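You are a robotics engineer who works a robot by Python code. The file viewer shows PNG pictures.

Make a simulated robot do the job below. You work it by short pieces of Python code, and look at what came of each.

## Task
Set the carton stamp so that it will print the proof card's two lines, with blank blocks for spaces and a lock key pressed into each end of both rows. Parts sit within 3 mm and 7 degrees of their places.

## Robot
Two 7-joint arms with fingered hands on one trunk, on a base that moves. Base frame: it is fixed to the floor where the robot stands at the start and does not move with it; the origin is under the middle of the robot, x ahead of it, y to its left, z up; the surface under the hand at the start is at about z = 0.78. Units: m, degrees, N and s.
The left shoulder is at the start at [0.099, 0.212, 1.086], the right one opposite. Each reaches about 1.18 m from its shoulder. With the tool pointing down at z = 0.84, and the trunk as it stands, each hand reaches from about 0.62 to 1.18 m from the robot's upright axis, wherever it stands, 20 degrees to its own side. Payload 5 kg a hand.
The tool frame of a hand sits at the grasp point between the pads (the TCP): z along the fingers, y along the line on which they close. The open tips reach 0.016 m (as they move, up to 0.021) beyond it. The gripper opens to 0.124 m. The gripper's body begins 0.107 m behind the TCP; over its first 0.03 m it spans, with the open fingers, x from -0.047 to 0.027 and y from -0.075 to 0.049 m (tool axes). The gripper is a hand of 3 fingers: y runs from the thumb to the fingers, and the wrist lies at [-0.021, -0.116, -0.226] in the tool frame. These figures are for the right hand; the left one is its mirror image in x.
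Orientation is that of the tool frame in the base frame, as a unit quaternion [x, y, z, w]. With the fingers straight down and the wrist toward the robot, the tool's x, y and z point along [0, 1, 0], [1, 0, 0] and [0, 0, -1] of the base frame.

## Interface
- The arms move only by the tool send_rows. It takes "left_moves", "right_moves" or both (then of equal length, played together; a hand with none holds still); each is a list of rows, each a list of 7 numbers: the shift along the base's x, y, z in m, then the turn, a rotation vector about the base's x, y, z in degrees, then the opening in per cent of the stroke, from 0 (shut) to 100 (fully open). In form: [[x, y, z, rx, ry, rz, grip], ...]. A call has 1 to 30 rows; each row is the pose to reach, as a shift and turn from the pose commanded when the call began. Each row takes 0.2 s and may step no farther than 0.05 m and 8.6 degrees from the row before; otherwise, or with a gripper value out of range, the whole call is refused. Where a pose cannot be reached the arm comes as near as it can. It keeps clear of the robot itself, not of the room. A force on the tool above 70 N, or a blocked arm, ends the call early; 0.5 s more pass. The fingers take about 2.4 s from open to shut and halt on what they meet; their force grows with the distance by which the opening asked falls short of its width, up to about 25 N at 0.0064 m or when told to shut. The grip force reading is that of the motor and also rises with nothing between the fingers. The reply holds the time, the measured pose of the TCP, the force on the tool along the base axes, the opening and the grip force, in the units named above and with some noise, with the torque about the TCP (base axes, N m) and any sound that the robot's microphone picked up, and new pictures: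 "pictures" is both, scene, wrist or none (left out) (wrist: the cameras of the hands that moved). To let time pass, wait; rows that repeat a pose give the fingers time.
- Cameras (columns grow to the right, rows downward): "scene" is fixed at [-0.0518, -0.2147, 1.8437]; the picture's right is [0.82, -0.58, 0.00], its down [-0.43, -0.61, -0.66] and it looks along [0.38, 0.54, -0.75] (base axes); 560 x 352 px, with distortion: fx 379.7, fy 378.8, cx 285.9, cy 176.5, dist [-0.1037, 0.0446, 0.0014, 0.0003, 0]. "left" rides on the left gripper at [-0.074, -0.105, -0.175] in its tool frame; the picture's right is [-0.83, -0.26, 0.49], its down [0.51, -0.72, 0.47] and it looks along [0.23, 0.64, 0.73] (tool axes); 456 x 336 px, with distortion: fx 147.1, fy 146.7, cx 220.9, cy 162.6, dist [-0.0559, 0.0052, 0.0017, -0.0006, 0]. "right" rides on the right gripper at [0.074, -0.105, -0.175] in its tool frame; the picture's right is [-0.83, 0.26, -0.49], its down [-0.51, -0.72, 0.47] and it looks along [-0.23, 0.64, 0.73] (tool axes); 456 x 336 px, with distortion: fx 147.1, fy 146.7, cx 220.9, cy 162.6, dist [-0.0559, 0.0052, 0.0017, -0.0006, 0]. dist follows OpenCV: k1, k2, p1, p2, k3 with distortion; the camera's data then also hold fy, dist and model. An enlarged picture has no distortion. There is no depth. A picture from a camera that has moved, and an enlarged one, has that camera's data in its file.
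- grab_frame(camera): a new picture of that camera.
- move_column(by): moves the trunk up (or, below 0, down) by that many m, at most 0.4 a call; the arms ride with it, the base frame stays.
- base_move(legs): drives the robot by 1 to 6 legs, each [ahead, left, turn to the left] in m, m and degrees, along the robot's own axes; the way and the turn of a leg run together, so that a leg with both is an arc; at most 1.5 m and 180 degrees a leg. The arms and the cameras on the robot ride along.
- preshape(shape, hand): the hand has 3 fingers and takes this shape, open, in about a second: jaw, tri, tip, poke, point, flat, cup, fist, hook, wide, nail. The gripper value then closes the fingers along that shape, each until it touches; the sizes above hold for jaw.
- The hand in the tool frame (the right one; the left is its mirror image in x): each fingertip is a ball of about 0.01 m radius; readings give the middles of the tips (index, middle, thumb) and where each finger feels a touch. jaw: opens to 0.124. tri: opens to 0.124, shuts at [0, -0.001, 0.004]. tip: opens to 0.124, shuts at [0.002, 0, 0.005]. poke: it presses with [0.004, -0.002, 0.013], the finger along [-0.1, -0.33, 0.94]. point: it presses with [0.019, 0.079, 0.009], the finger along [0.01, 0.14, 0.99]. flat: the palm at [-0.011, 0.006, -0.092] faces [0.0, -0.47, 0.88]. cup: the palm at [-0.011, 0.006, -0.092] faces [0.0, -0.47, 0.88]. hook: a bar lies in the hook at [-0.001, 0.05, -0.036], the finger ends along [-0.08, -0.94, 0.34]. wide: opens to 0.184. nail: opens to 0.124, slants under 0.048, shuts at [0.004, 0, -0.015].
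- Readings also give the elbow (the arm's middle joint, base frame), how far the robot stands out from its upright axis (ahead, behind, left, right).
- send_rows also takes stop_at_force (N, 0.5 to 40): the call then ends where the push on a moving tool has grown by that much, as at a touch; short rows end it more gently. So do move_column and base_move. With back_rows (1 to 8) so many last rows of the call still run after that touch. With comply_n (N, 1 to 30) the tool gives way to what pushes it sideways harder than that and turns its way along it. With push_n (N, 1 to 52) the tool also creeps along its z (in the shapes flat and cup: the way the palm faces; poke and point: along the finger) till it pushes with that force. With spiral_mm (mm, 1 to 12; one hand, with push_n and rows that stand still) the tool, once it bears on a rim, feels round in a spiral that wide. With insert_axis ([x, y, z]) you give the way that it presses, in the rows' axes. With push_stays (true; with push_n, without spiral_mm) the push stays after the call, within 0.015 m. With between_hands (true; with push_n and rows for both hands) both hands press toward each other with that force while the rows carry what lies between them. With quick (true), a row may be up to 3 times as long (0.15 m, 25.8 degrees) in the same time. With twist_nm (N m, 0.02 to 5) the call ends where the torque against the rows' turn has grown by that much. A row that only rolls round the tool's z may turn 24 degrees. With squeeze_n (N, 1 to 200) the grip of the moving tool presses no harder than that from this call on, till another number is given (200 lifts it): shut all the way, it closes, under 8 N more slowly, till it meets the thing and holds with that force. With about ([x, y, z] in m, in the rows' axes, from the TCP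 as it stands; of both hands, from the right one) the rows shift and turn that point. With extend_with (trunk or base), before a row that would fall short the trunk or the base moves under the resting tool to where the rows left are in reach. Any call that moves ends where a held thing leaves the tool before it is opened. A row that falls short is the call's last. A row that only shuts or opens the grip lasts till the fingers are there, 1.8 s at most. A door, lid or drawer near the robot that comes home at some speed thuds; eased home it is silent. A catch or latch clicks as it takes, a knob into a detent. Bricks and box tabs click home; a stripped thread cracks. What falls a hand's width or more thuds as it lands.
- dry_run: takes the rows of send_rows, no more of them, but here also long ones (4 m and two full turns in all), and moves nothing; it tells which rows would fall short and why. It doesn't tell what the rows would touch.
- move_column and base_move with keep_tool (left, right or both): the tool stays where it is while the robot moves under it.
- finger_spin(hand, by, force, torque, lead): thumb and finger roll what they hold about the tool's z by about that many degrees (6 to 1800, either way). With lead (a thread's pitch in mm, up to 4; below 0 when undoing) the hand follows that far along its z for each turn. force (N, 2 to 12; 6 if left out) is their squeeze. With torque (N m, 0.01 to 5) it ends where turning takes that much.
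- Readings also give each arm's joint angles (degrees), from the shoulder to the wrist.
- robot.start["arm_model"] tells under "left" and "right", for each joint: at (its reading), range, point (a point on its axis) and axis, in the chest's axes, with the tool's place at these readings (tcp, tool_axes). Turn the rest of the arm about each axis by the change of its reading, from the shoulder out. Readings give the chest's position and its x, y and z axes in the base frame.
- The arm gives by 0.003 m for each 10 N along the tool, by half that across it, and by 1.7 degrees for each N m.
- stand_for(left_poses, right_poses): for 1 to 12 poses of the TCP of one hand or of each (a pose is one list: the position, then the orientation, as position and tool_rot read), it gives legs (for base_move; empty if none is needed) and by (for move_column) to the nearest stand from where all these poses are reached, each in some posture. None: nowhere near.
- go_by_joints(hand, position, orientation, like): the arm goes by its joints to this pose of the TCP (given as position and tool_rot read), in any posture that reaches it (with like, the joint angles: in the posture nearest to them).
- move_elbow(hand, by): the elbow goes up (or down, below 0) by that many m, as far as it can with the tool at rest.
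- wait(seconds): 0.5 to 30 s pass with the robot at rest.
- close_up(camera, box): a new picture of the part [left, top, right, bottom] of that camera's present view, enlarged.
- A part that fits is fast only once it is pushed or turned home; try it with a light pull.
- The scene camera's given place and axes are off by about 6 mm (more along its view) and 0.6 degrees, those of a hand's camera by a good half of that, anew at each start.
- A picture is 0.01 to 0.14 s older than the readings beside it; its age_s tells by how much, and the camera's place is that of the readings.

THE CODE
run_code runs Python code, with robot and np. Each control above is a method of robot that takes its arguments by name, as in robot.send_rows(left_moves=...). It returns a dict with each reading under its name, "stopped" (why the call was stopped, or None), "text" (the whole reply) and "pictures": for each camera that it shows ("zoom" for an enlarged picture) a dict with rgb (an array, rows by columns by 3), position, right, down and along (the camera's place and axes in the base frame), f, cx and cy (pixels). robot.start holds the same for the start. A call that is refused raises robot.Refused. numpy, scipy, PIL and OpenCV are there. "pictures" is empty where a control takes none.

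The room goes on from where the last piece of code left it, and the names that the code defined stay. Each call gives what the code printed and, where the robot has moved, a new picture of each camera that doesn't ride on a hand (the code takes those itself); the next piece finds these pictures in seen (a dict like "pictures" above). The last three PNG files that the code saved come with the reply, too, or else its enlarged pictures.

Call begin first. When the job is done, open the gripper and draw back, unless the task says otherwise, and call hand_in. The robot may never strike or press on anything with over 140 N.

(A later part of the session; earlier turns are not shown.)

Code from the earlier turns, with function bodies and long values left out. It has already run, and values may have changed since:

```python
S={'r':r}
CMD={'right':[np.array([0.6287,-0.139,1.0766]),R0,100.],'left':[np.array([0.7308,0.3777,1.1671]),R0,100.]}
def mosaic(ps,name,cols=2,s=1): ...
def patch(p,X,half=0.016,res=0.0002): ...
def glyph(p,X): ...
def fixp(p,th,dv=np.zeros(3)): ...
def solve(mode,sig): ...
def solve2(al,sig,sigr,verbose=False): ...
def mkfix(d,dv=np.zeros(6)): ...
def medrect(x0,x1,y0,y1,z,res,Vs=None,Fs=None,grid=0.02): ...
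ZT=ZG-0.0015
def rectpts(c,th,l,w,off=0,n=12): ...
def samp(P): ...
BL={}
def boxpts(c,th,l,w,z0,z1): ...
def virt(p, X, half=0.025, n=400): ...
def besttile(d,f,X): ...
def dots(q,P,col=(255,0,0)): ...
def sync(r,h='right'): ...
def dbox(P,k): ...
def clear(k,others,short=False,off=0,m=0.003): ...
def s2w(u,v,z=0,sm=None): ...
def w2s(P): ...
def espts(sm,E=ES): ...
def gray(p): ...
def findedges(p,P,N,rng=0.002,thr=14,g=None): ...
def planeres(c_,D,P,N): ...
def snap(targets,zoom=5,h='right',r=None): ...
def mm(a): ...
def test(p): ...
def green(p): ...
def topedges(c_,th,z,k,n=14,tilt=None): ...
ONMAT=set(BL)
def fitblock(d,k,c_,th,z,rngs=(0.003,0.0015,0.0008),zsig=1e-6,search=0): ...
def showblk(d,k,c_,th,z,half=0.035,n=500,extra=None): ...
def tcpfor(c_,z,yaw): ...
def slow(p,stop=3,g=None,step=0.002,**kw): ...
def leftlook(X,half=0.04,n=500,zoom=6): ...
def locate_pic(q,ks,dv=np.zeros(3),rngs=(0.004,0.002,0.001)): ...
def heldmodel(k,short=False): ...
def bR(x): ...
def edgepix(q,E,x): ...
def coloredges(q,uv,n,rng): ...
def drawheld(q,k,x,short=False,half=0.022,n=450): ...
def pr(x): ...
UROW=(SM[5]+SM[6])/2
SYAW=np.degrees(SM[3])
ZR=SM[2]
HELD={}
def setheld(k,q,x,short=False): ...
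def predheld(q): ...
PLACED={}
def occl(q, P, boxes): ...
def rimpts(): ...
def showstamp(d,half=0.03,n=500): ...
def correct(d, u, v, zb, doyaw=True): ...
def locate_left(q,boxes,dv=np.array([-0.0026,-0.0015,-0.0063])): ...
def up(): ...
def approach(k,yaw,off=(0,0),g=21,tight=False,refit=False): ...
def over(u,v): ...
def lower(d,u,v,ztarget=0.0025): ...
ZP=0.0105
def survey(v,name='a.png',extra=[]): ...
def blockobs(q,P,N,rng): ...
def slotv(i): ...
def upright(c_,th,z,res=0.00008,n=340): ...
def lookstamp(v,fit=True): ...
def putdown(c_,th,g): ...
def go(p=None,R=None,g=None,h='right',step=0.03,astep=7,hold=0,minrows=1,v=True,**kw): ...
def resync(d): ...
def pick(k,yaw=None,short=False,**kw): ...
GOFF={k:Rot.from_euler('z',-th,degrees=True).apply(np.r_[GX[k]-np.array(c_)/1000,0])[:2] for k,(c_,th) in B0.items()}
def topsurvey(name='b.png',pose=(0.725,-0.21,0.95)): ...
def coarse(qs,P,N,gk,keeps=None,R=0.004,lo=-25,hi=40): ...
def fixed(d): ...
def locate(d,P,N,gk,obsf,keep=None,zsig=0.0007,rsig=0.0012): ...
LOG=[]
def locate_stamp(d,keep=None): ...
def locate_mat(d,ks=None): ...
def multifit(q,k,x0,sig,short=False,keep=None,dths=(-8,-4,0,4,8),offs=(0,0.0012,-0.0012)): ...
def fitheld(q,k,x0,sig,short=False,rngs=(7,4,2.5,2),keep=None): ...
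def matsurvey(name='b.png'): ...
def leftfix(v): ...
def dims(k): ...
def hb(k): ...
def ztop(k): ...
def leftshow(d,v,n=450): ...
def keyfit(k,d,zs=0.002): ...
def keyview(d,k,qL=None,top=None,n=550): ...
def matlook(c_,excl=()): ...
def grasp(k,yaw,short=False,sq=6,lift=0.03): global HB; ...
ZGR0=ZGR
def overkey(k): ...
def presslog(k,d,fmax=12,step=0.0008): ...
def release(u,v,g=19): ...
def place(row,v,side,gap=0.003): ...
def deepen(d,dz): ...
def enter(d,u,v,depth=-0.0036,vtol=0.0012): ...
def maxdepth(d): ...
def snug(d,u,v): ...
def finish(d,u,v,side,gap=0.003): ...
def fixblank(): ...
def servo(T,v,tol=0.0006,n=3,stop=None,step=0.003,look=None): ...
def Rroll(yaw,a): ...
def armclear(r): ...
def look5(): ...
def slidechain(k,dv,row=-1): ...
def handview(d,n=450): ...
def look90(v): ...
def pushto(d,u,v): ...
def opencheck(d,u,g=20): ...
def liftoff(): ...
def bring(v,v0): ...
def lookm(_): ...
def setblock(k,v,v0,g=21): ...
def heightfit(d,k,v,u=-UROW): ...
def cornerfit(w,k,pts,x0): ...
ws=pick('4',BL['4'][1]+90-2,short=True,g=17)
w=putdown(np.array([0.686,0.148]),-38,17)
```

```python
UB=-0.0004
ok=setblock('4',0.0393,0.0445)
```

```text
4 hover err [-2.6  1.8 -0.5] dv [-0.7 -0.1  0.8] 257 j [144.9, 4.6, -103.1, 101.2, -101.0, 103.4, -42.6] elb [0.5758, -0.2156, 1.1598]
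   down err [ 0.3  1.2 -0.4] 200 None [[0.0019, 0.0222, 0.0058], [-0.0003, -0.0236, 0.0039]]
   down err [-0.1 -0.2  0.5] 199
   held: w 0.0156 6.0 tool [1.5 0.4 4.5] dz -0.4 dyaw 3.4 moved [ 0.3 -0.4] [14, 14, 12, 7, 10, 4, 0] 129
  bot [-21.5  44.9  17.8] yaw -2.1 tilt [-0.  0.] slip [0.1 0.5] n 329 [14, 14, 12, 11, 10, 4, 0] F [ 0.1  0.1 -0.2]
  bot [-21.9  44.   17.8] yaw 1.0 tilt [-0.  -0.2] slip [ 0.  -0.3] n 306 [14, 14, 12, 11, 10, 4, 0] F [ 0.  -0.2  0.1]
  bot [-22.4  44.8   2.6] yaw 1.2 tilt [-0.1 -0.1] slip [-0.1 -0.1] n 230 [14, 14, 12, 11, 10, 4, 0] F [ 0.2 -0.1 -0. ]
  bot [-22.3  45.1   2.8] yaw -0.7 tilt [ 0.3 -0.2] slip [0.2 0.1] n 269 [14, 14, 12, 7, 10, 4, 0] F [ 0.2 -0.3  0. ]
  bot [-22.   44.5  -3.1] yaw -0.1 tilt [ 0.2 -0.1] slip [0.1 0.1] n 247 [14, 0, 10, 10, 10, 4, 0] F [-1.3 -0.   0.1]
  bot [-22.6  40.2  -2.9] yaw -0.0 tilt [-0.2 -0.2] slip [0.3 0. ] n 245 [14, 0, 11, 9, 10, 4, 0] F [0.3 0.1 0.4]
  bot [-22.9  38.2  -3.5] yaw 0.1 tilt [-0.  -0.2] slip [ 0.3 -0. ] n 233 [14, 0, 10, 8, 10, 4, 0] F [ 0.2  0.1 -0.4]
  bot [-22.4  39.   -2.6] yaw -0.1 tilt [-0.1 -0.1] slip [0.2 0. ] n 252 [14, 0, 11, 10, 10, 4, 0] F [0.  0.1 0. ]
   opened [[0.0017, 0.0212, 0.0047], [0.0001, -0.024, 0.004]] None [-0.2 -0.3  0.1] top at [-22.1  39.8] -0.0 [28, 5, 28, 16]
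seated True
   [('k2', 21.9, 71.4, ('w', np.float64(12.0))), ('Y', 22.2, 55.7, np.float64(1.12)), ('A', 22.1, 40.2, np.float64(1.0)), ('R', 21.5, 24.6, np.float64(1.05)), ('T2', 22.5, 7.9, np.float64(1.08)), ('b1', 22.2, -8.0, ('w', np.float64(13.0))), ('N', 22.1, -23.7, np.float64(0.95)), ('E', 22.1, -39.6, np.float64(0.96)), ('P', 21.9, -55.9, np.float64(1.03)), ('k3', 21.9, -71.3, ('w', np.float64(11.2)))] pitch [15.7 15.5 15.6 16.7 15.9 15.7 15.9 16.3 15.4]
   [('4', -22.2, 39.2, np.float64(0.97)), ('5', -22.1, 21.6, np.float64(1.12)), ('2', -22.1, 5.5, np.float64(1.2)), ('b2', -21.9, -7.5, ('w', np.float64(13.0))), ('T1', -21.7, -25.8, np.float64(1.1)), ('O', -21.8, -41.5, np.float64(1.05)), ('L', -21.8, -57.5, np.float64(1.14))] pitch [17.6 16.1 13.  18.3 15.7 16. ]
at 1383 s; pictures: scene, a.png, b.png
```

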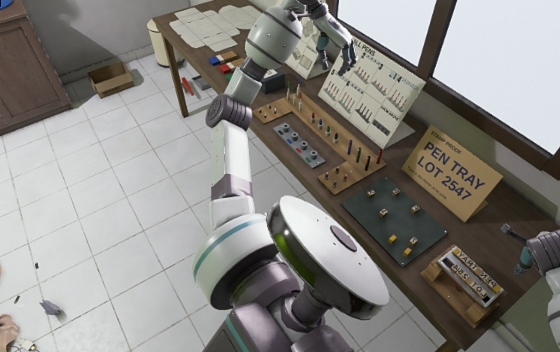

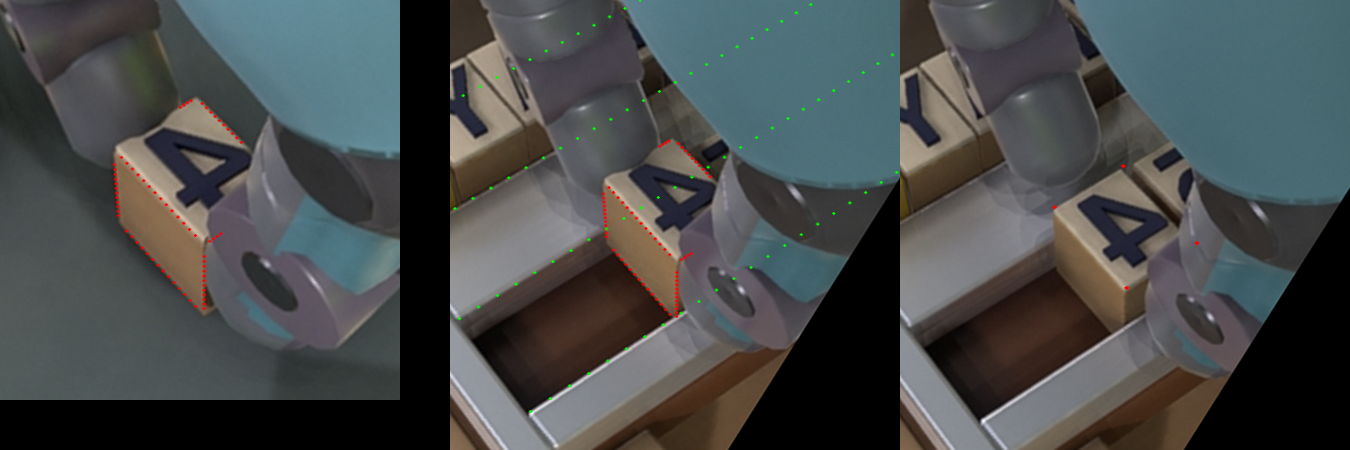

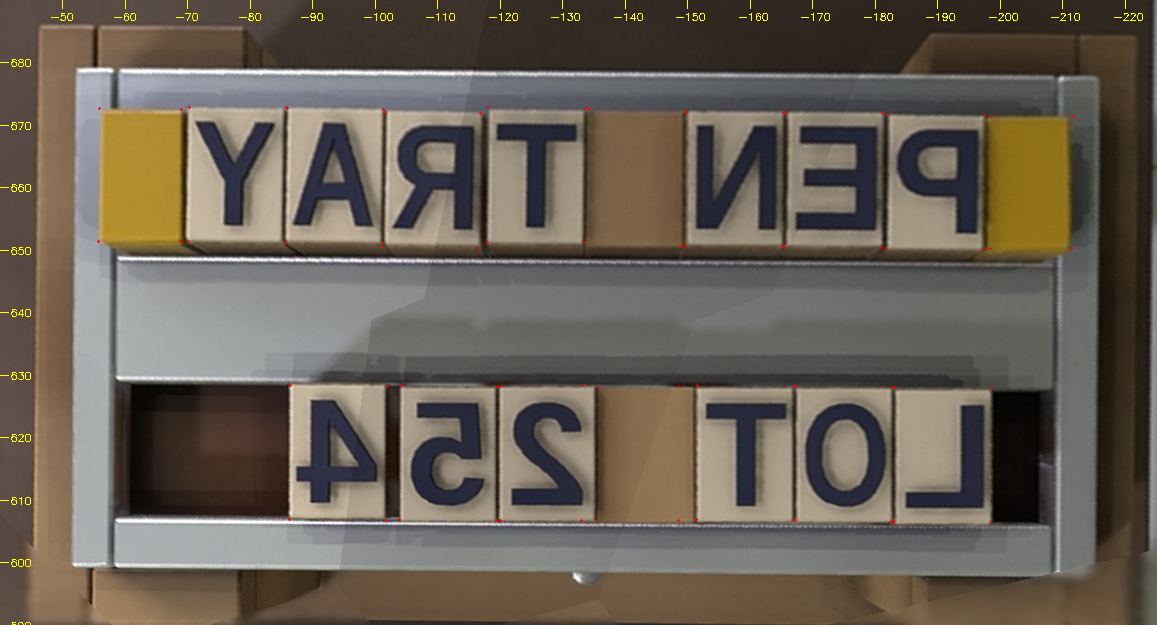

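```python
print(dims('k1'),mm(ztop('k1')-ZT),hb('k1'),clear('k1',ONMAT))
ZGR=ZGR0-0.0004; PIN=np.array([0.0018,-0.0002,0])
k='k1'; ws=pick(k,BL[k][1]-2)
u=-UROW; v0=-0.0740
S['sb']=np.zeros(3); d=over(u,v0); resync(d); S['sb']=np.zeros(3)
d=lower(d,u,v0,0.0030)
mosaic(ws+[showstamp(d,0.04,450)],'a.png',3)
```

```text
(0.0212, 0.0131) -0.9 0.0186 [(np.float64(33.0), '7'), (np.float64(45.3), 'k4')]
k1 hover err [ 0.4 -0.1 -0.8] dv [ 0.7 -0.1  0.2] 197 j [141.3, 21.1, -100.1, 128.1, -119.7, 87.7, -74.0] elb [0.5556, -0.35, 1.1434]
   down err [ 0.7  1.2 -0. ] 169 None [[0.0022, 0.0229, 0.005], [0.0001, -0.024, 0.004]]
   down err [ 0.1  0.4 -0.5] 170
   held: w 0.0205 5.8 tool [1.7 2.  4.4] dz 0.1 dyaw 1.1 moved [2.1 0.4] [12, 14, 12, 3, 6, 4, 0] 146
  bot [-22.  -71.2  19.9] yaw 0.3 tilt [1.5 0.1] slip [ 0.1 -0.4] n 125 [0, 14, 12, 5, 10, 4, 1] F [-0.1 -0.1 -0. ]
  bot [-22.2 -75.6  20. ] yaw 0.0 tilt [2.5 0.2] slip [ 0.1 -0.2] n 124 [12, 14, 12, 3, 10, 4, 0] F [-0.1  0.2 -0.2]
  bot [-23.2 -74.6   2.8] yaw 1.5 tilt [2.4 0.2] slip [ 0.  -0.1] n 119 [14, 1, 7, 1, 8, 4, 0] F [-0.2 -0.3  1.2]
at 1404 s; pictures: scene, a.png
```

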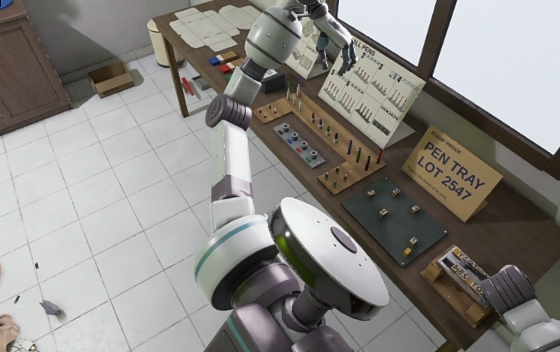

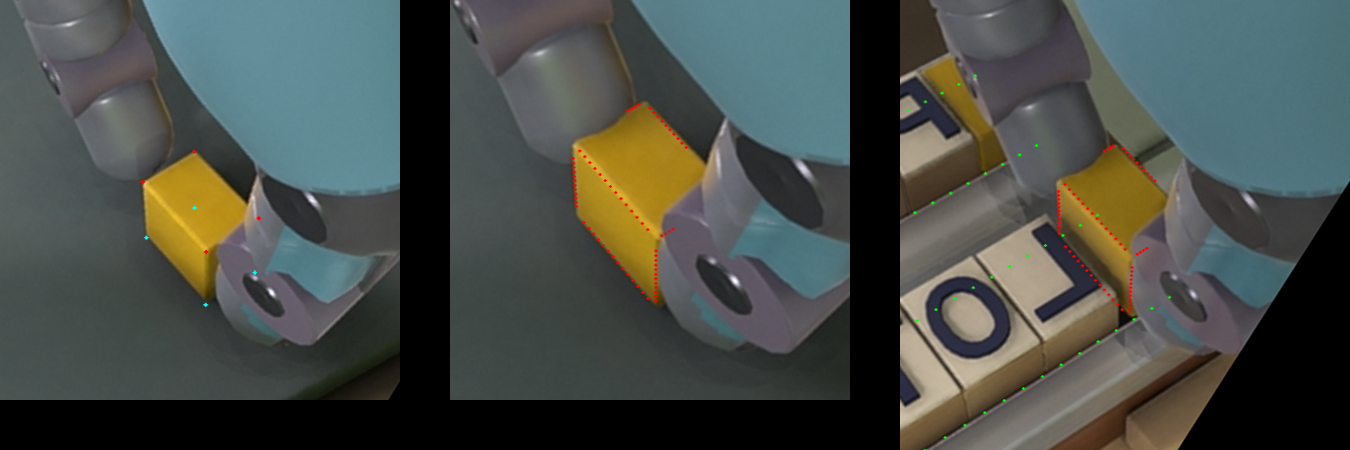

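```python
p,Rb=correct(d,u+UB,-0.0735,0.0040); go(p,Rb,step=0.001,v=False); d=lookstamp(-0.072)
ws=[showstamp(d,0.04,450)]
for vv in (-0.0715,-0.0703):
    p,Rb=correct(d,u+UB,vv,0.0035,False); go(p,step=0.0005,v=False); d=lookstamp(-0.072); ws.append(showstamp(d,0.04,450))
mosaic(ws,'a.png',3)
```

```text
bot [-22.5 -73.9   4.2] yaw -0.3 tilt [2.9 0.2] slip [ 0. -0.] n 116 [14, 0, 9, 3, 9, 4, 0] F [-0.2  0.2 -0.3]
  bot [-21.7 -69.9   3.2] yaw -0.5 tilt [2.7 0.2] slip [-0.1  0.3] n 113 [14, 0, 5, 0, 10, 4, 0] F [ 0.1 -0.1 -0. ]
  bot [-22.4 -69.2   3.3] yaw -0.7 tilt [2.9 0.2] slip [-0.   0.3] n 116 [14, 0, 4, 0, 10, 4, 0] F [ 0.2 -0.2 -0.3]
at 1408 s; pictures: scene, a.png
```

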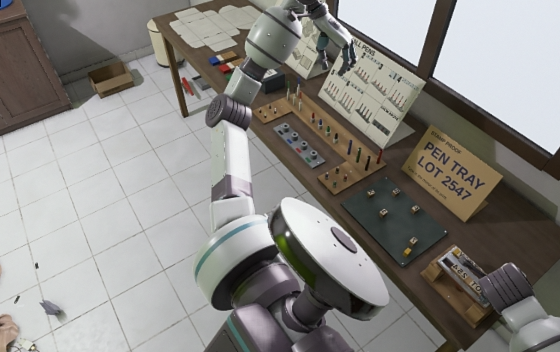

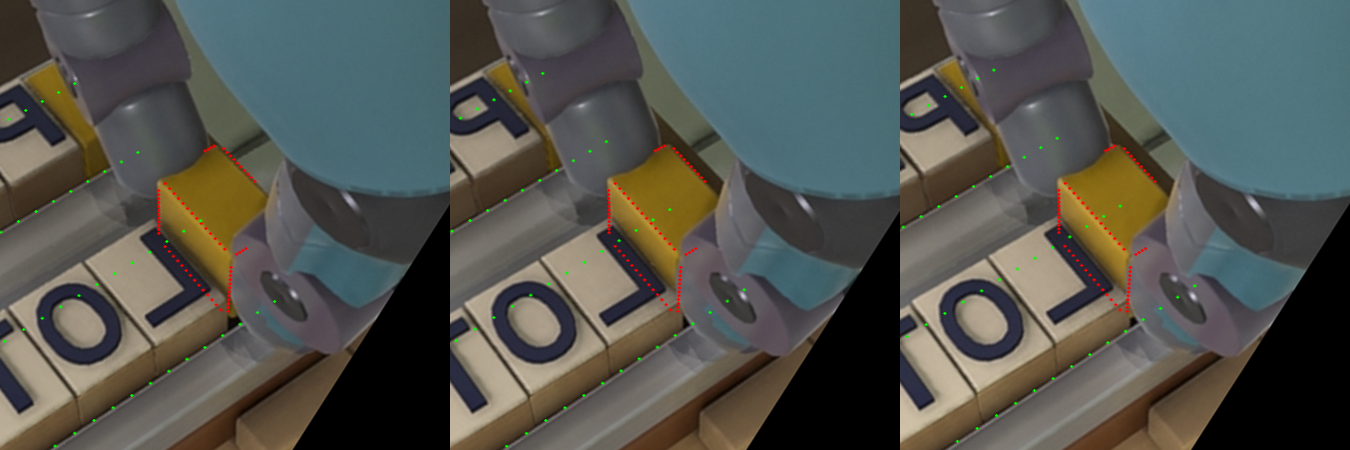

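```python
S['bias']=d['tcp']-CMD['right'][0]
p,Rb=correct(d,u+UB,-0.0700,maxdepth(d),False); print(mm(p-CMD['right'][0]))
r=slow(p,2,step=0.001); print(r['stopped']); d=lookstamp(-0.072)
mosaic([showstamp(d,0.04,600)],'a.png',1)
```

```text
[ 0.1 -0.8 -5.5]
None
  bot [-22.1 -70.7  -2.4] yaw -0.7 tilt [2.3 0.2] slip [-0.2 -0.1] n 101 [12, 0, 0, 0, 10, 1, 0] F [-0.1  0.1  0.2]
at 1410 s; pictures: scene, a.png
```

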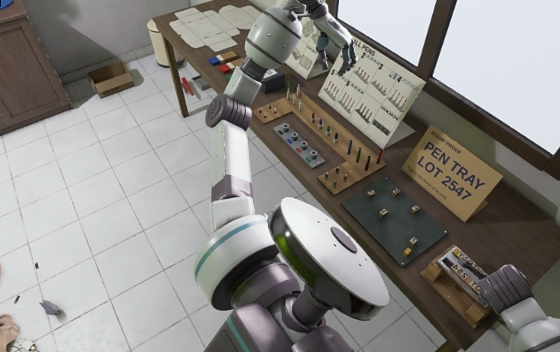

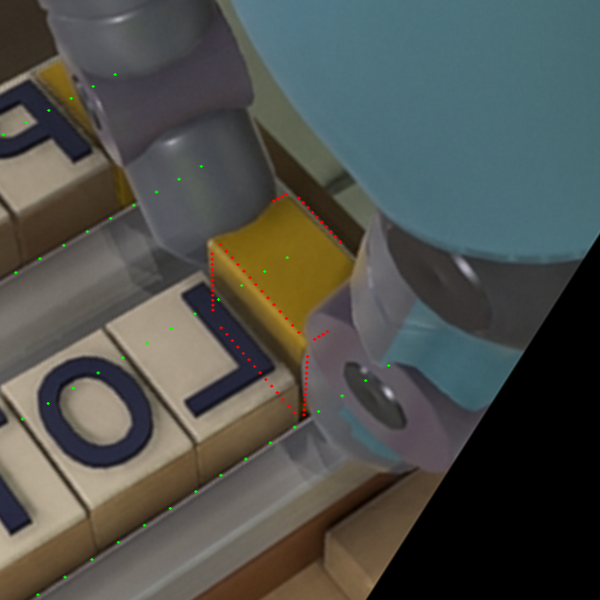

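```python
w,ok=opencheck(d,u); print(ok); mosaic(w,'a.png',2)
```

```text
opened [[0.0018, 0.022, 0.0057], [0.0003, -0.0234, 0.0044]] None [ 0.4 -0.1  0.3] top at [-22.1 -70.3] -1.4 [14, 1, 25, 0]
True
at 1412 s; pictures: scene, a.png
```

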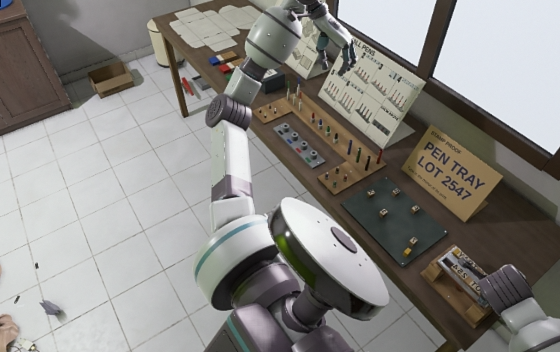

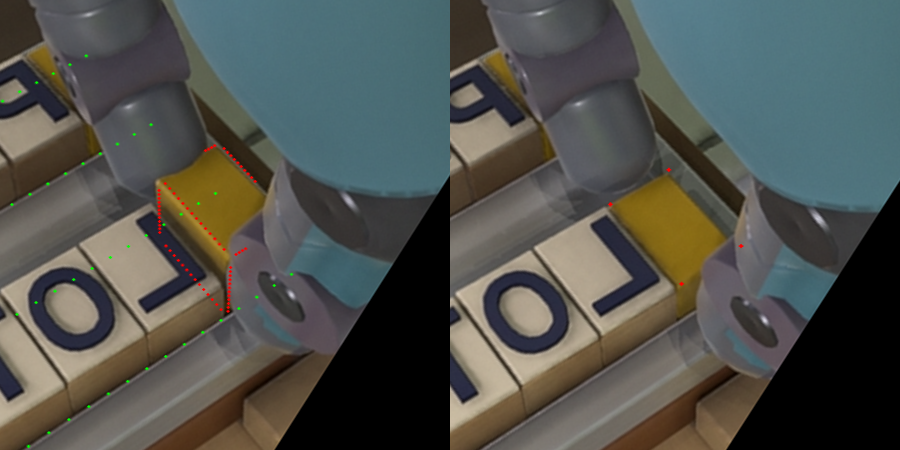

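```python
liftoff(); topsurvey(); fixblank()
ZGR=ZGR0; PIN=np.array([0.0014,-0.0002,0])
```

```text
[('k2', 21.9, 71.3, ('w', np.float64(11.9))), ('Y', 22.2, 55.7, np.float64(1.12)), ('A', 22.1, 40.2, np.float64(1.0)), ('R', 21.4, 24.6, np.float64(1.03)), ('T2', 22.4, 7.8, np.float64(1.08)), ('b1', 22.3, -7.9, ('w', np.float64(13.1))), ('N', 22.2, -23.8, np.float64(0.97)), ('E', 22.1, -39.6, np.float64(0.96)), ('P', 21.9, -55.9, np.float64(1.03)), ('k3', 21.9, -71.3, ('w', np.float64(11.2)))] pitch [15.6 15.5 15.6 16.8 15.7 15.9 15.8 16.3 15.4]
   [('4', -22.1, 39.8, np.float64(0.97)), ('5', -21.9, 24.1, np.float64(1.12)), ('2', -21.9, 8.0, np.float64(1.19)), ('b2', -21.9, -10.1, ('w', np.float64(12.0))), ('T1', -21.9, -23.5, np.float64(1.12)), ('O', -21.9, -39.1, np.float64(1.06)), ('L', -22.1, -54.9, np.float64(1.12)), ('k1', -21.9, -70.7, ('w', np.float64(11.2)))] pitch [15.7 16.1 18.1 13.4 15.6 15.8 15.8]
at 1417 s; pictures: scene, b.png
```

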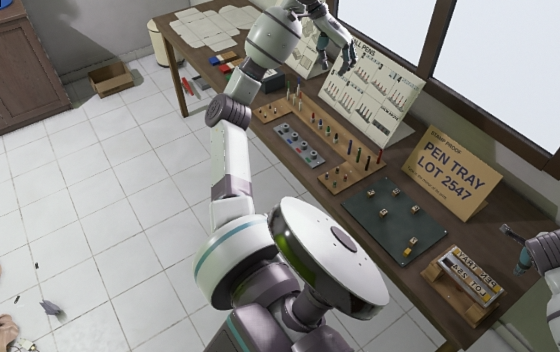

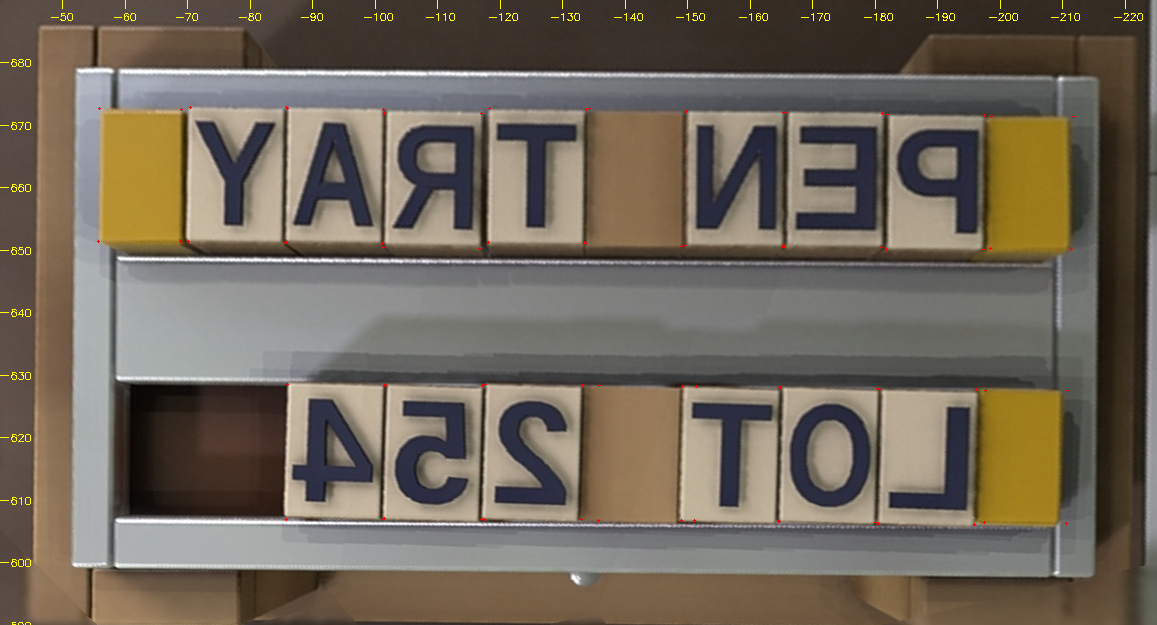

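```python
print(clear('7',ONMAT,off=0.001))
k='7'; yaw=BL[k][1]-4
d=approach(k,yaw,g=20,tight=True,off=np.array([0.0005,0.0008])); resync(d)
w0=showblk(d,k,*BL[k],ztop(k),0.05,600); mosaic([w0],'a.png',1)
fb=fitblock(d,'k4',*BL['k4'],ztop('k4'),search=0.003); print(mm(fb[0]-BL['k4'][0]),fb[1]-BL['k4'][1],fb[3])
```

```text
[(np.float64(45.1), 'k4'), (np.float64(1.4), 'k4')]
7 hover err [ 2.5 -0.1  0.9] dv [0.5 0.6 0.9] 149 j [142.3, 27.4, -100.1, 125.8, -119.1, 85.6, -79.1] elb [0.5434, -0.4035, 1.1344]
   err [-0.4  0.3 -0.7]
   err [-0.1  0.4  0.5]
   down err [ 0.1  0.3 -0.5] 116 None [[0.0018, 0.022, 0.0057], [0.0003, -0.0234, 0.0044]]
[-2.  -0.6] -3.6271575195281276 [7, 0, 3, 3]
at 1426 s; pictures: scene, a.png
```

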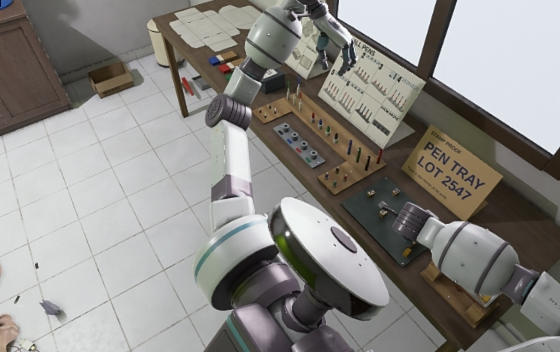

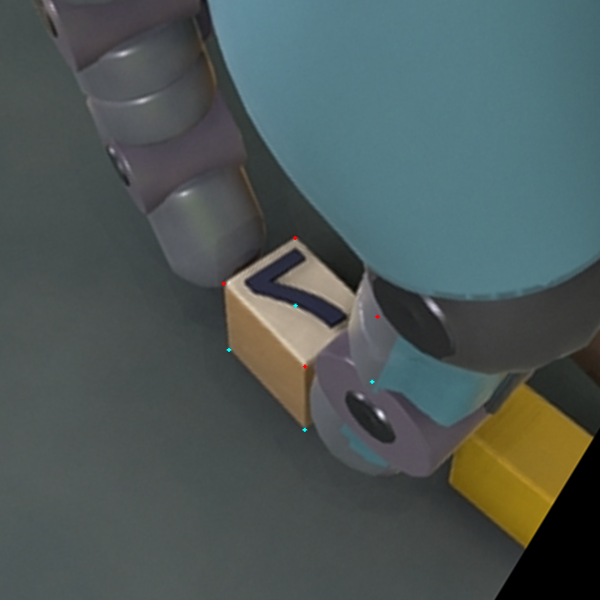

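```python
w1=grasp('7',yaw)
u=-UROW; v0=0.0595; vt=0.0556
S['sb']=np.zeros(3); d=over(u,v0); resync(d); S['sb']=np.zeros(3)
assert abs(d['x'][4])<4 and abs(d['x'][5])<4 and d['e'][0][0]+d['e'][1][0]>=18 and d['nin']>150
d=lower(d,u,v0); d=enter(d,u,v0,maxdepth(d))
mosaic([w1,showstamp(d,0.04,450)],'a.png',2)
```

```text
held: w 0.0169 6.0 tool [ 0.1 -0.1  3.9] dz 0.0 dyaw 4.9 moved [ 0.8 -0.2] [14, 14, 12, 1, 10, 4, 0] 97
  bot [-19.6  60.2  17.8] yaw -1.9 tilt [-0.2 -0.2] slip [-0.2  0.7] n 279 [14, 14, 12, 2, 10, 4, 0] F [ 0.  -0.4 -0.2]
  bot [-22.2  59.2  17.8] yaw 0.6 tilt [-0.3 -0.2] slip [ 0.  -0.3] n 264 [14, 14, 12, 0, 10, 4, 0] F [ 0.3 -0.   0.3]
  bot [-26.1  60.1   3.5] yaw 0.7 tilt [-0.3 -0.1] slip [0.1 0.1] n 196 [14, 13, 12, 1, 10, 4, 0] F [ 0.2  0.4 -0.2]
  bot [-18.   58.2   1.9] yaw 0.3 tilt [-0.4 -0.1] slip [0.  0.1] n 220 [14, 14, 12, 0, 10, 4, 0] F [-0.6 -0.   0.1]
  bot [-26.   59.6   2.5] yaw -0.3 tilt [-0.4 -0.1] slip [0.1 0.1] n 199 [14, 14, 12, 1, 10, 4, 0] F [0.  0.1 0.1]
  bot [-22.7  59.7   3. ] yaw 0.4 tilt [-0.4 -0. ] slip [-0.   0.1] n 192 [14, 14, 12, 0, 10, 4, 0] F [-0.1 -0.4 -0.4]
  bot [-19.   59.6  -2.9] yaw 0.4 tilt [-0.4 -0.2] slip [0. 0.] n 210 [14, 0, 11, 0, 10, 4, 0] F [-0.1  0.2  1.1]
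at 1443 s; pictures: scene, a.png
```

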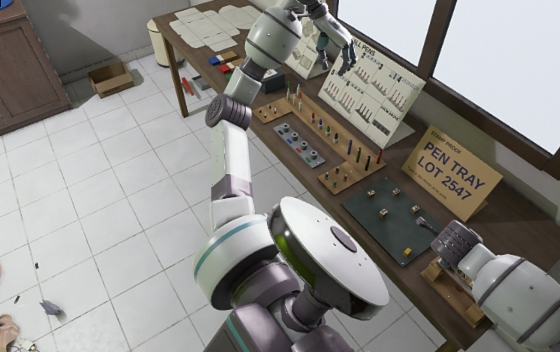

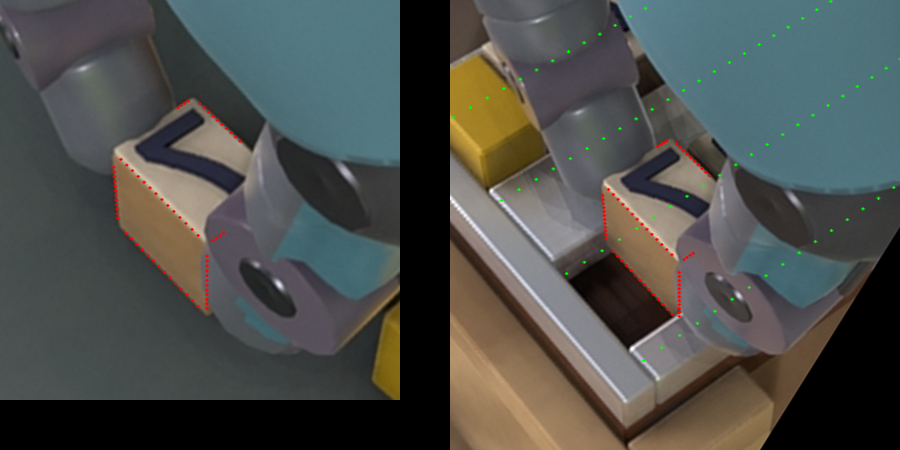

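```python
ev=s2w(0,1)-s2w(0,0); print(ev)
go(CMD['right'][0]+ev*(0.0560-d['bot'][1])+[0,0,0.0004],step=0.0008,v=False); d=lookstamp(0.055)
mosaic([showstamp(d,0.04,600)],'a.png',1)
```

```text
[0.0082137  0.99996627 0.        ]
  bot [-19.2  56.3  -2.5] yaw -0.3 tilt [-0.4 -0.2] slip [-0.1  0.3] n 207 [14, 0, 11, 0, 10, 4, 0] F [ 0.1 -0.  -0.2]
at 1444 s; pictures: scene, a.png
```

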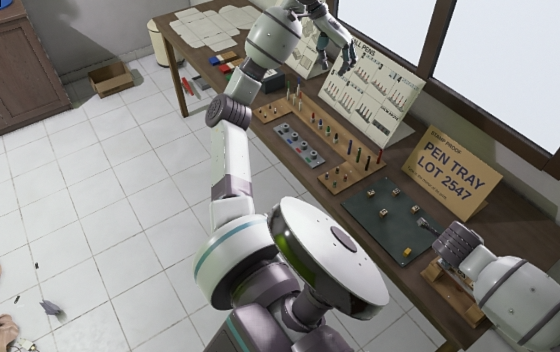

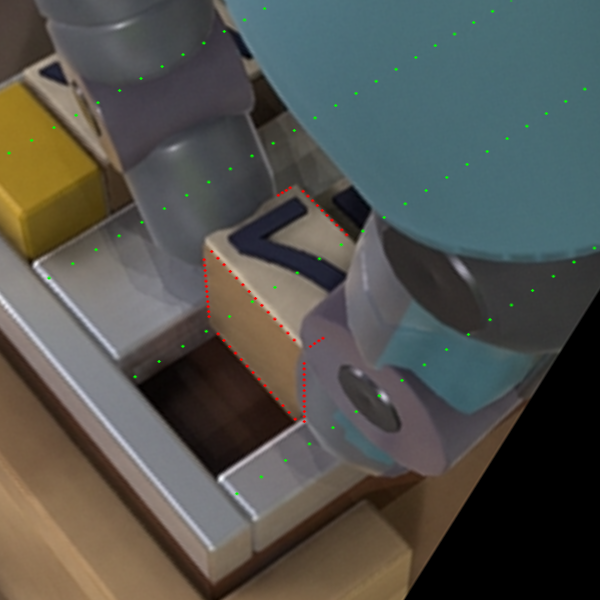

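```python
go(CMD['right'][0]+ev*(-0.0008),step=0.0004,v=False); d=lookstamp(0.055)
w0=showstamp(d,0.04,600); vv=d['bot'][1]
r=go(g=20,hold=3,v=False); HELD.clear(); PLACED['7']=[s2w(u,vv)[:2],SYAW]
d=lookstamp(vv); X=np.r_[PLACED['7'][0],ZR+ZP]; w=virt(besttile(d,fixed(d),X),X,0.04,600)
print(d['r'].get('right_touch'),d['r']['right_mean force']); mosaic([w0,w],'a.png',2)
```

```text
  bot [-22.5  55.   -1.8] yaw -0.7 tilt [-0.4 -0.1] slip [-0.1  0.4] n 199 [14, 0, 11, 0, 10, 4, 0] F [ 0.1  0.5 -0.2]
None [-0.2, -0.6, -0.33]
at 1448 s; pictures: scene, a.png
```

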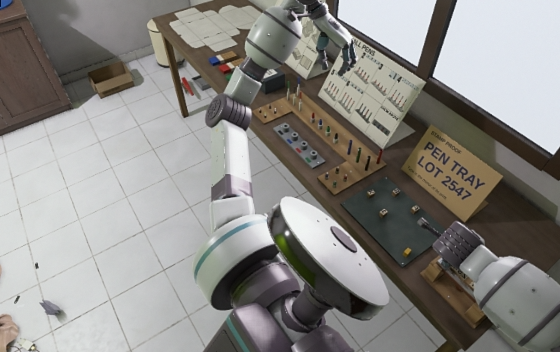

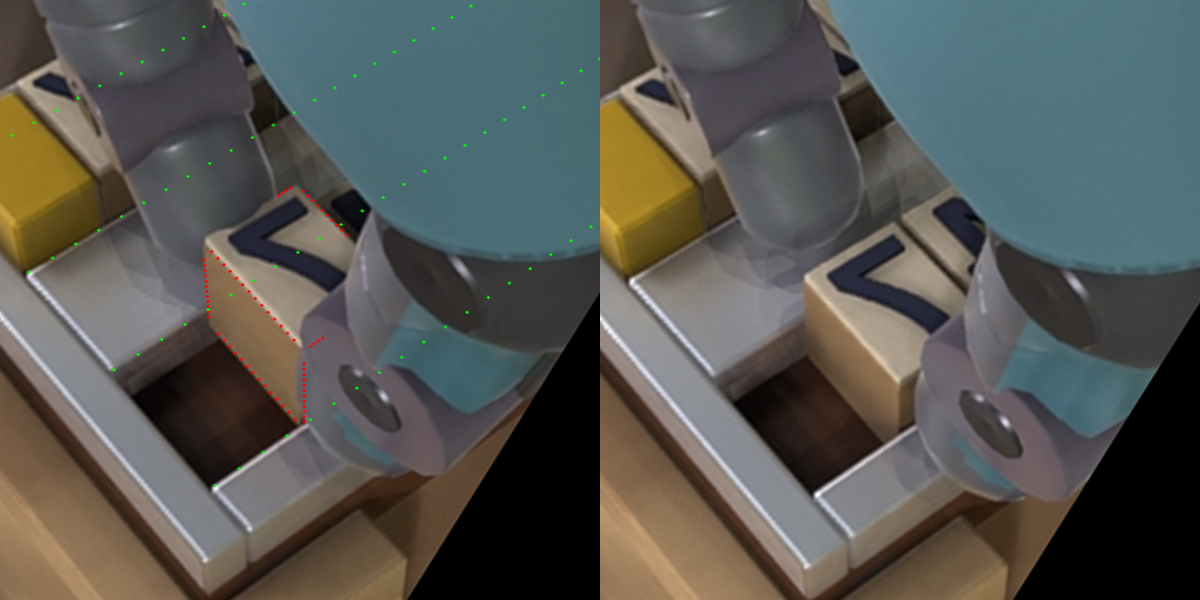

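```python
liftoff(); topsurvey('b.png'); fixblank(); print('7' in GOFF)
matsurvey('c.png')
```

```text
[('k2', 21.9, 71.4, ('w', np.float64(11.9))), ('Y', 22.3, 55.7, np.float64(1.12)), ('A', 22.1, 40.2, np.float64(0.99)), ('R', 21.4, 24.7, np.float64(1.04)), ('T2', 22.4, 7.9, np.float64(1.07)), ('b1', 22.3, -8.0, ('w', np.float64(13.2))), ('N', 22.0, -23.7, np.float64(0.96)), ('E', 22.1, -39.6, np.float64(0.95)), ('P', 21.9, -55.9, np.float64(1.03)), ('k3', 21.9, -71.3, ('w', np.float64(11.2)))] pitch [15.7 15.5 15.5 16.8 15.9 15.7 15.9 16.3 15.4]
   [('7', -21.7, 54.8, np.float64(1.08)), ('4', -22.2, 38.5, np.float64(0.96)), ('5', -22.0, 22.8, np.float64(1.11)), ('2', -21.9, 6.8, np.float64(1.19)), ('b2', -21.9, -7.7, ('w', np.float64(12.4))), ('T1', -22.1, -24.7, np.float64(1.1)), ('O', -22.1, -40.3, np.float64(1.04)), ('L', -22.1, -56.2, np.float64(1.11)), ('k1', -21.9, -70.7, ('w', np.float64(11.2)))] pitch [16.3 15.7 16.  14.5 17.  15.6 15.9 14.5]
True
578 {'3': ([0.0, 0.0], 0.1, True), 'B': ([-0.0, 0.0], 0.1, True), 'F': ([-0.0, -0.0], -0.1, True), 'K': ([0.0, -0.0], -0.2, True), 'k4': ([-0.2, -0.1], -0.1, True)}
at 1458 s; pictures: scene, b.png, c.png
```

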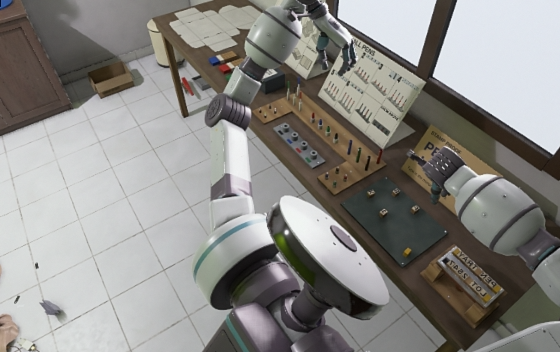

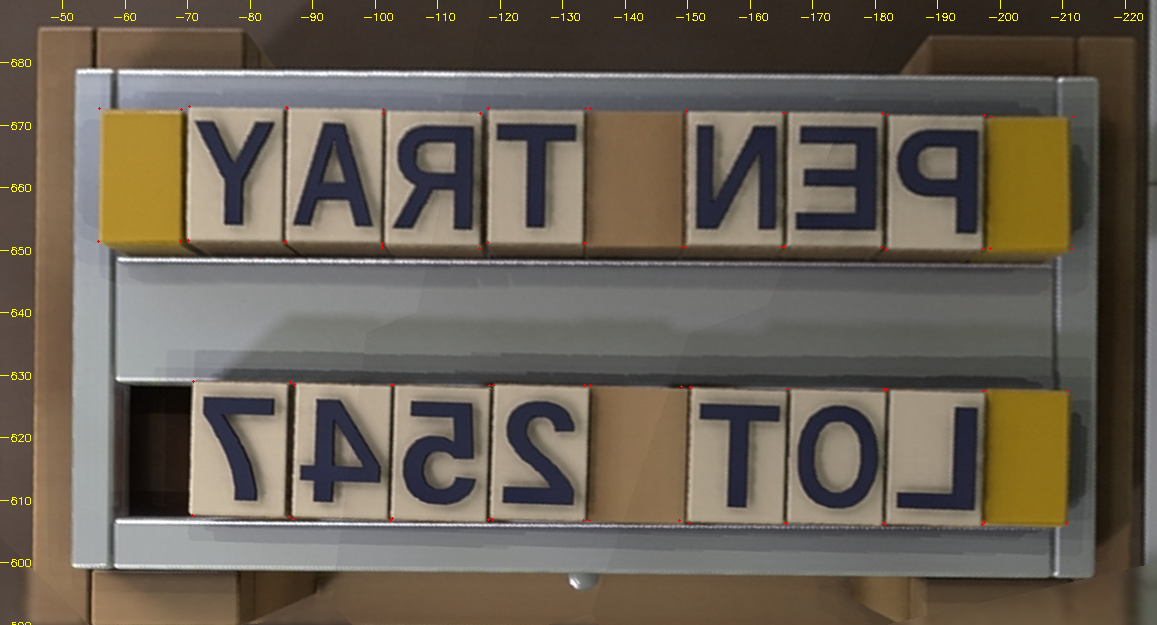

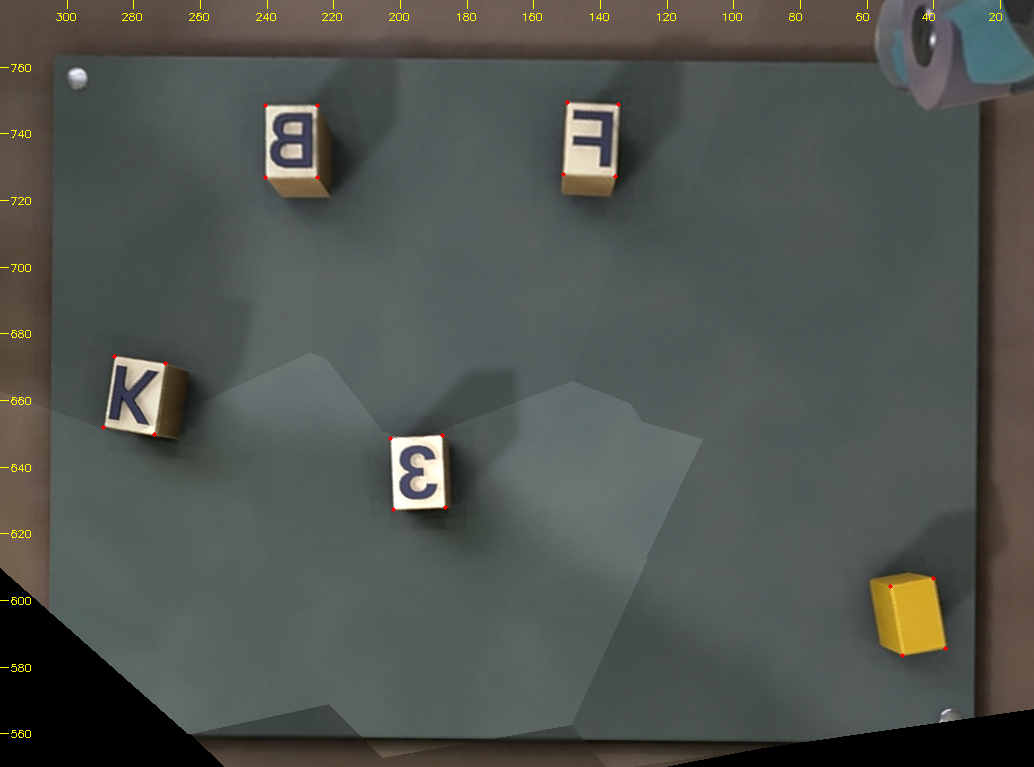

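```python
ZGR=ZGR0-0.0004; PIN=np.array([0.0018,-0.0002,0])
k='k4'; ws=pick(k,BL[k][1]-2)
u=-UROW; v0=0.0715
S['sb']=np.zeros(3); d=over(u,v0); print(mm(d['dv']),mm(d['vis']-d['tcp']))
mosaic(ws+[showstamp(d,0.05,500)],'a.png',3)
```

```text
k4 hover err [ 3.1 -1.1  1.5] dv [0.8 1.4 0.1] 168 j [140.0, 31.7, -98.9, 133.0, -121.8, 84.2, -83.1] elb [0.5247, -0.4333, 1.1262]
   down err [-1.4  1.   0.7] 144 None [[0.0016, 0.023, 0.0061], [0.0002, -0.0236, 0.0041]]
   down err [0.4 0.6 0.2] 141
   held: w 0.0164 6.0 tool [ 1.9 -0.9  4.8] dz -0.3 dyaw 2.7 moved [ 0.  -0.1] [11, 14, 12, 3, 9, 2, 1] 124
  bot [-20.4  71.9  17.6] yaw -0.6 tilt [ 1.3 -0.2] slip [-0.1 -0.1] n 282 [12, 14, 12, 4, 10, 2, 0] F [0.  0.  0.1]
[ 2.4  0.6 -0. ] [2.6 0.9 0.3]
at 1474 s; pictures: scene, a.png
```

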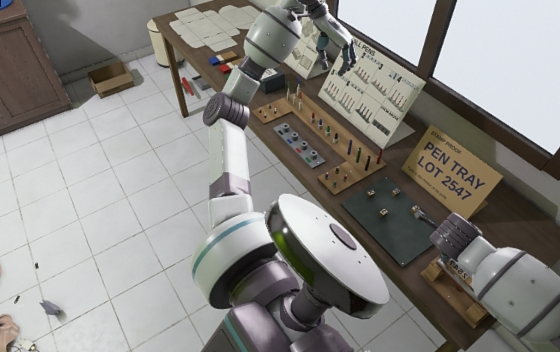

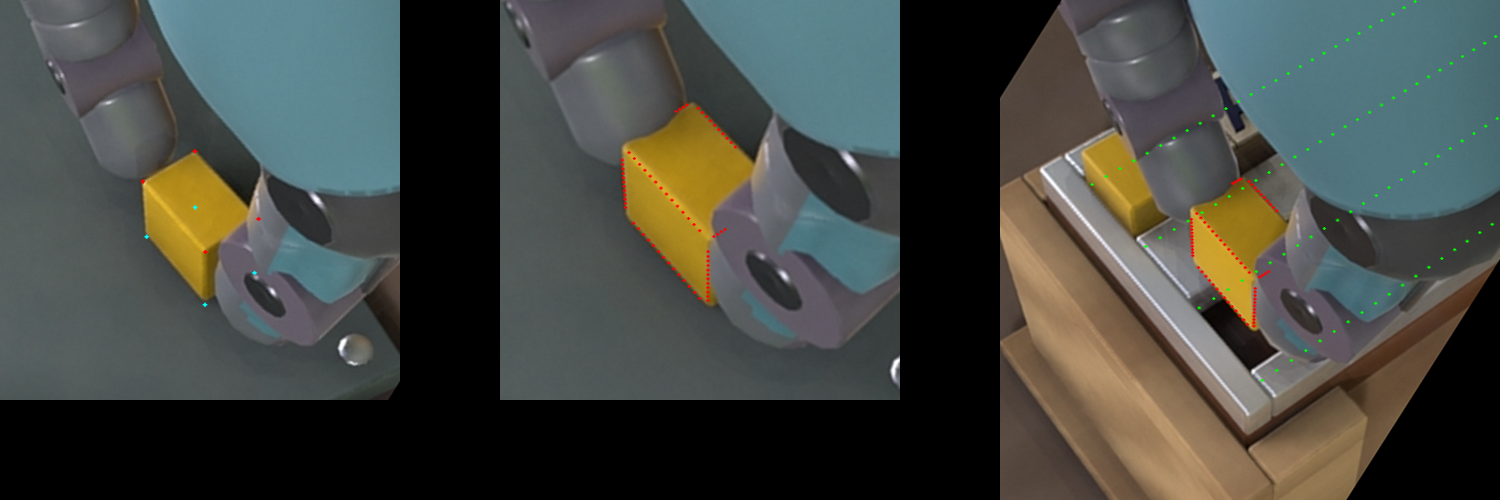

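```python
print([mm(x['dv']).tolist() for x in LOG[-22:]])
coarse.__defaults__=(None,0.001,-25,40)
d=lookstamp(v0); print(mm(d['dv']),mm(d['vis']-d['tcp']))
mosaic([showstamp(d,0.05,700)],'a.png',1)
```

```text
[[0.5, 0.6, 0.9], [0.0, 0.4, 0.3], [-0.2, 0.0, -0.2], [-0.1, 0.2, 1.0], [-0.0, 0.3, 0.9], [3.4, 0.4, -0.3], [2.7, -0.5, 0.5], [-0.5, 0.6, 0.5], [2.5, -0.2, -0.1], [-0.6, 0.6, -0.1], [-0.3, -0.0, -0.2], [2.3, -0.3, -0.4], [2.4, 0.4, -0.6], [-0.8, 0.3, -0.6], [-0.8, 0.2, -0.7], [-1.7, 0.7, -0.5], [-1.9, 0.1, -0.3], [0.8, 1.4, 0.1], [0.4, 0.8, 0.4], [1.2, 0.5, 0.7], [1.4, 1.0, 0.2], [2.4, 0.6, -0.0]]
  bot [-23.7  71.9  17.6] yaw -0.8 tilt [ 2.  -0.1] slip [ 0.  -0.1] n 215 [14, 14, 12, 3, 10, 2, 0] F [0.3 0.2 0.2]
[-0.6  0.7 -0. ] [-0.6  0.9  0.2]
at 1474 s; pictures: scene, a.png
```

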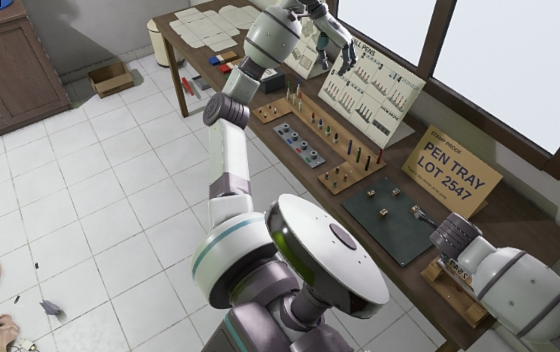

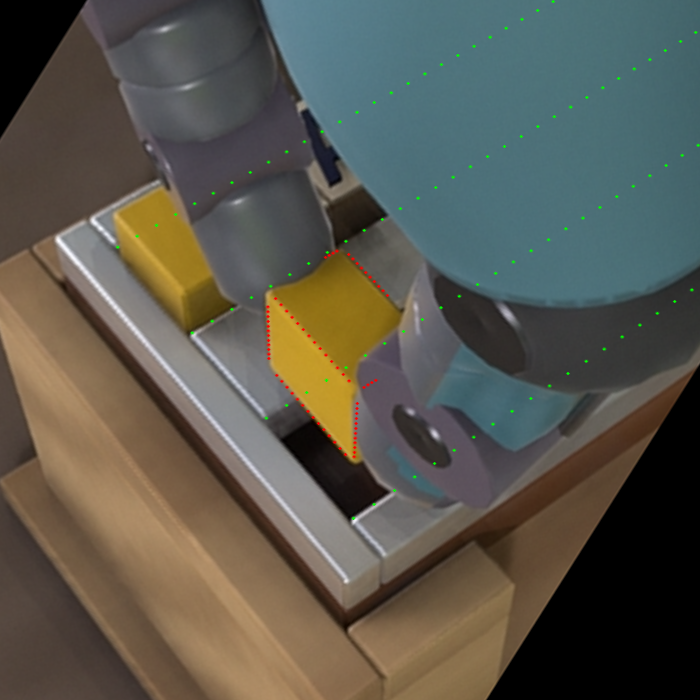

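```python
resync(d); S['sb']=np.zeros(3); v0=0.0718
d=lower(d,u,v0,0.0035); print(mm(d['dv']))
for i in range(3):
    if abs(d['bot'][0]-u-UB)<0.0005 and abs(d['x'][3]-SYAW)<1.0 and abs(d['bot'][1]-0.0712)<0.0006: break
    p,Rb=correct(d,u+UB,0.0712,0.0032,abs(d['x'][3]-SYAW)>0.8); go(p,Rb,step=0.001,v=False); d=lookstamp(v0); print(mm(d['dv']))
mosaic([showstamp(d,0.04,700)],'a.png',1)
```

```text
bot [-22.4  72.2  18. ] yaw 0.5 tilt [ 2.3 -0.1] slip [-0. -0.] n 246 [14, 14, 12, 2, 6, 4, 0] F [ 0.1  0.1 -0.2]
  bot [-22.   71.9   3.7] yaw 1.4 tilt [2.3 0.1] slip [-0.2 -0.3] n 177 [13, 14, 10, 2, 9, 4, 0] F [ 0.4  0.3 -0. ]
[-0.7  0.1 -0.1]
  bot [-21.9  70.6   2.8] yaw -0.2 tilt [2.5 0.1] slip [-0.2 -0.3] n 168 [14, 14, 11, 3, 9, 4, 0] F [-0.2  0.1  0. ]
[-0.7 -1.  -0.5]
at 1479 s; pictures: scene, a.png
```

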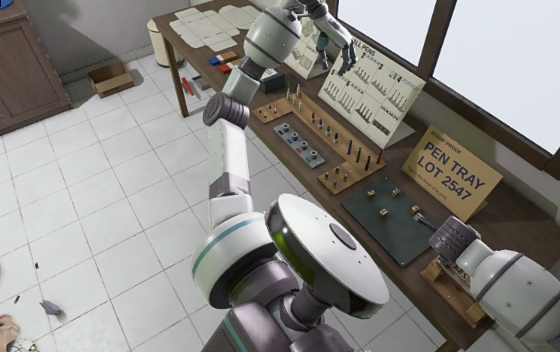

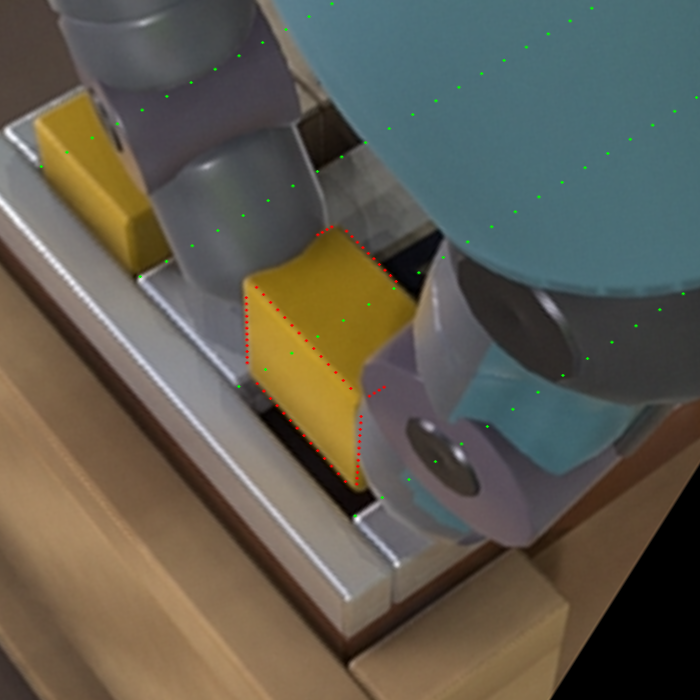

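```python
S['bias']=d['tcp']-CMD['right'][0]
p,Rb=correct(d,u+UB,0.0708,maxdepth(d),False); print(mm(p-CMD['right'][0]))
r=slow(p,2,step=0.001); print(r['stopped']); d=lookstamp(v0); print(mm(d['dv']))
mosaic([showstamp(d,0.04,600)],'a.png',1)
```

```text
[-0.4  0.2 -5. ]
None
  bot [-22.8  71.5  -1.8] yaw -0.3 tilt [2.5 0.2] slip [-0.2 -0.2] n 136 [13, 0, 12, 0, 10, 4, 0] F [-0.2 -0.2  0.1]
[-0.5  0.8 -0. ]
at 1481 s; pictures: scene, a.png
```

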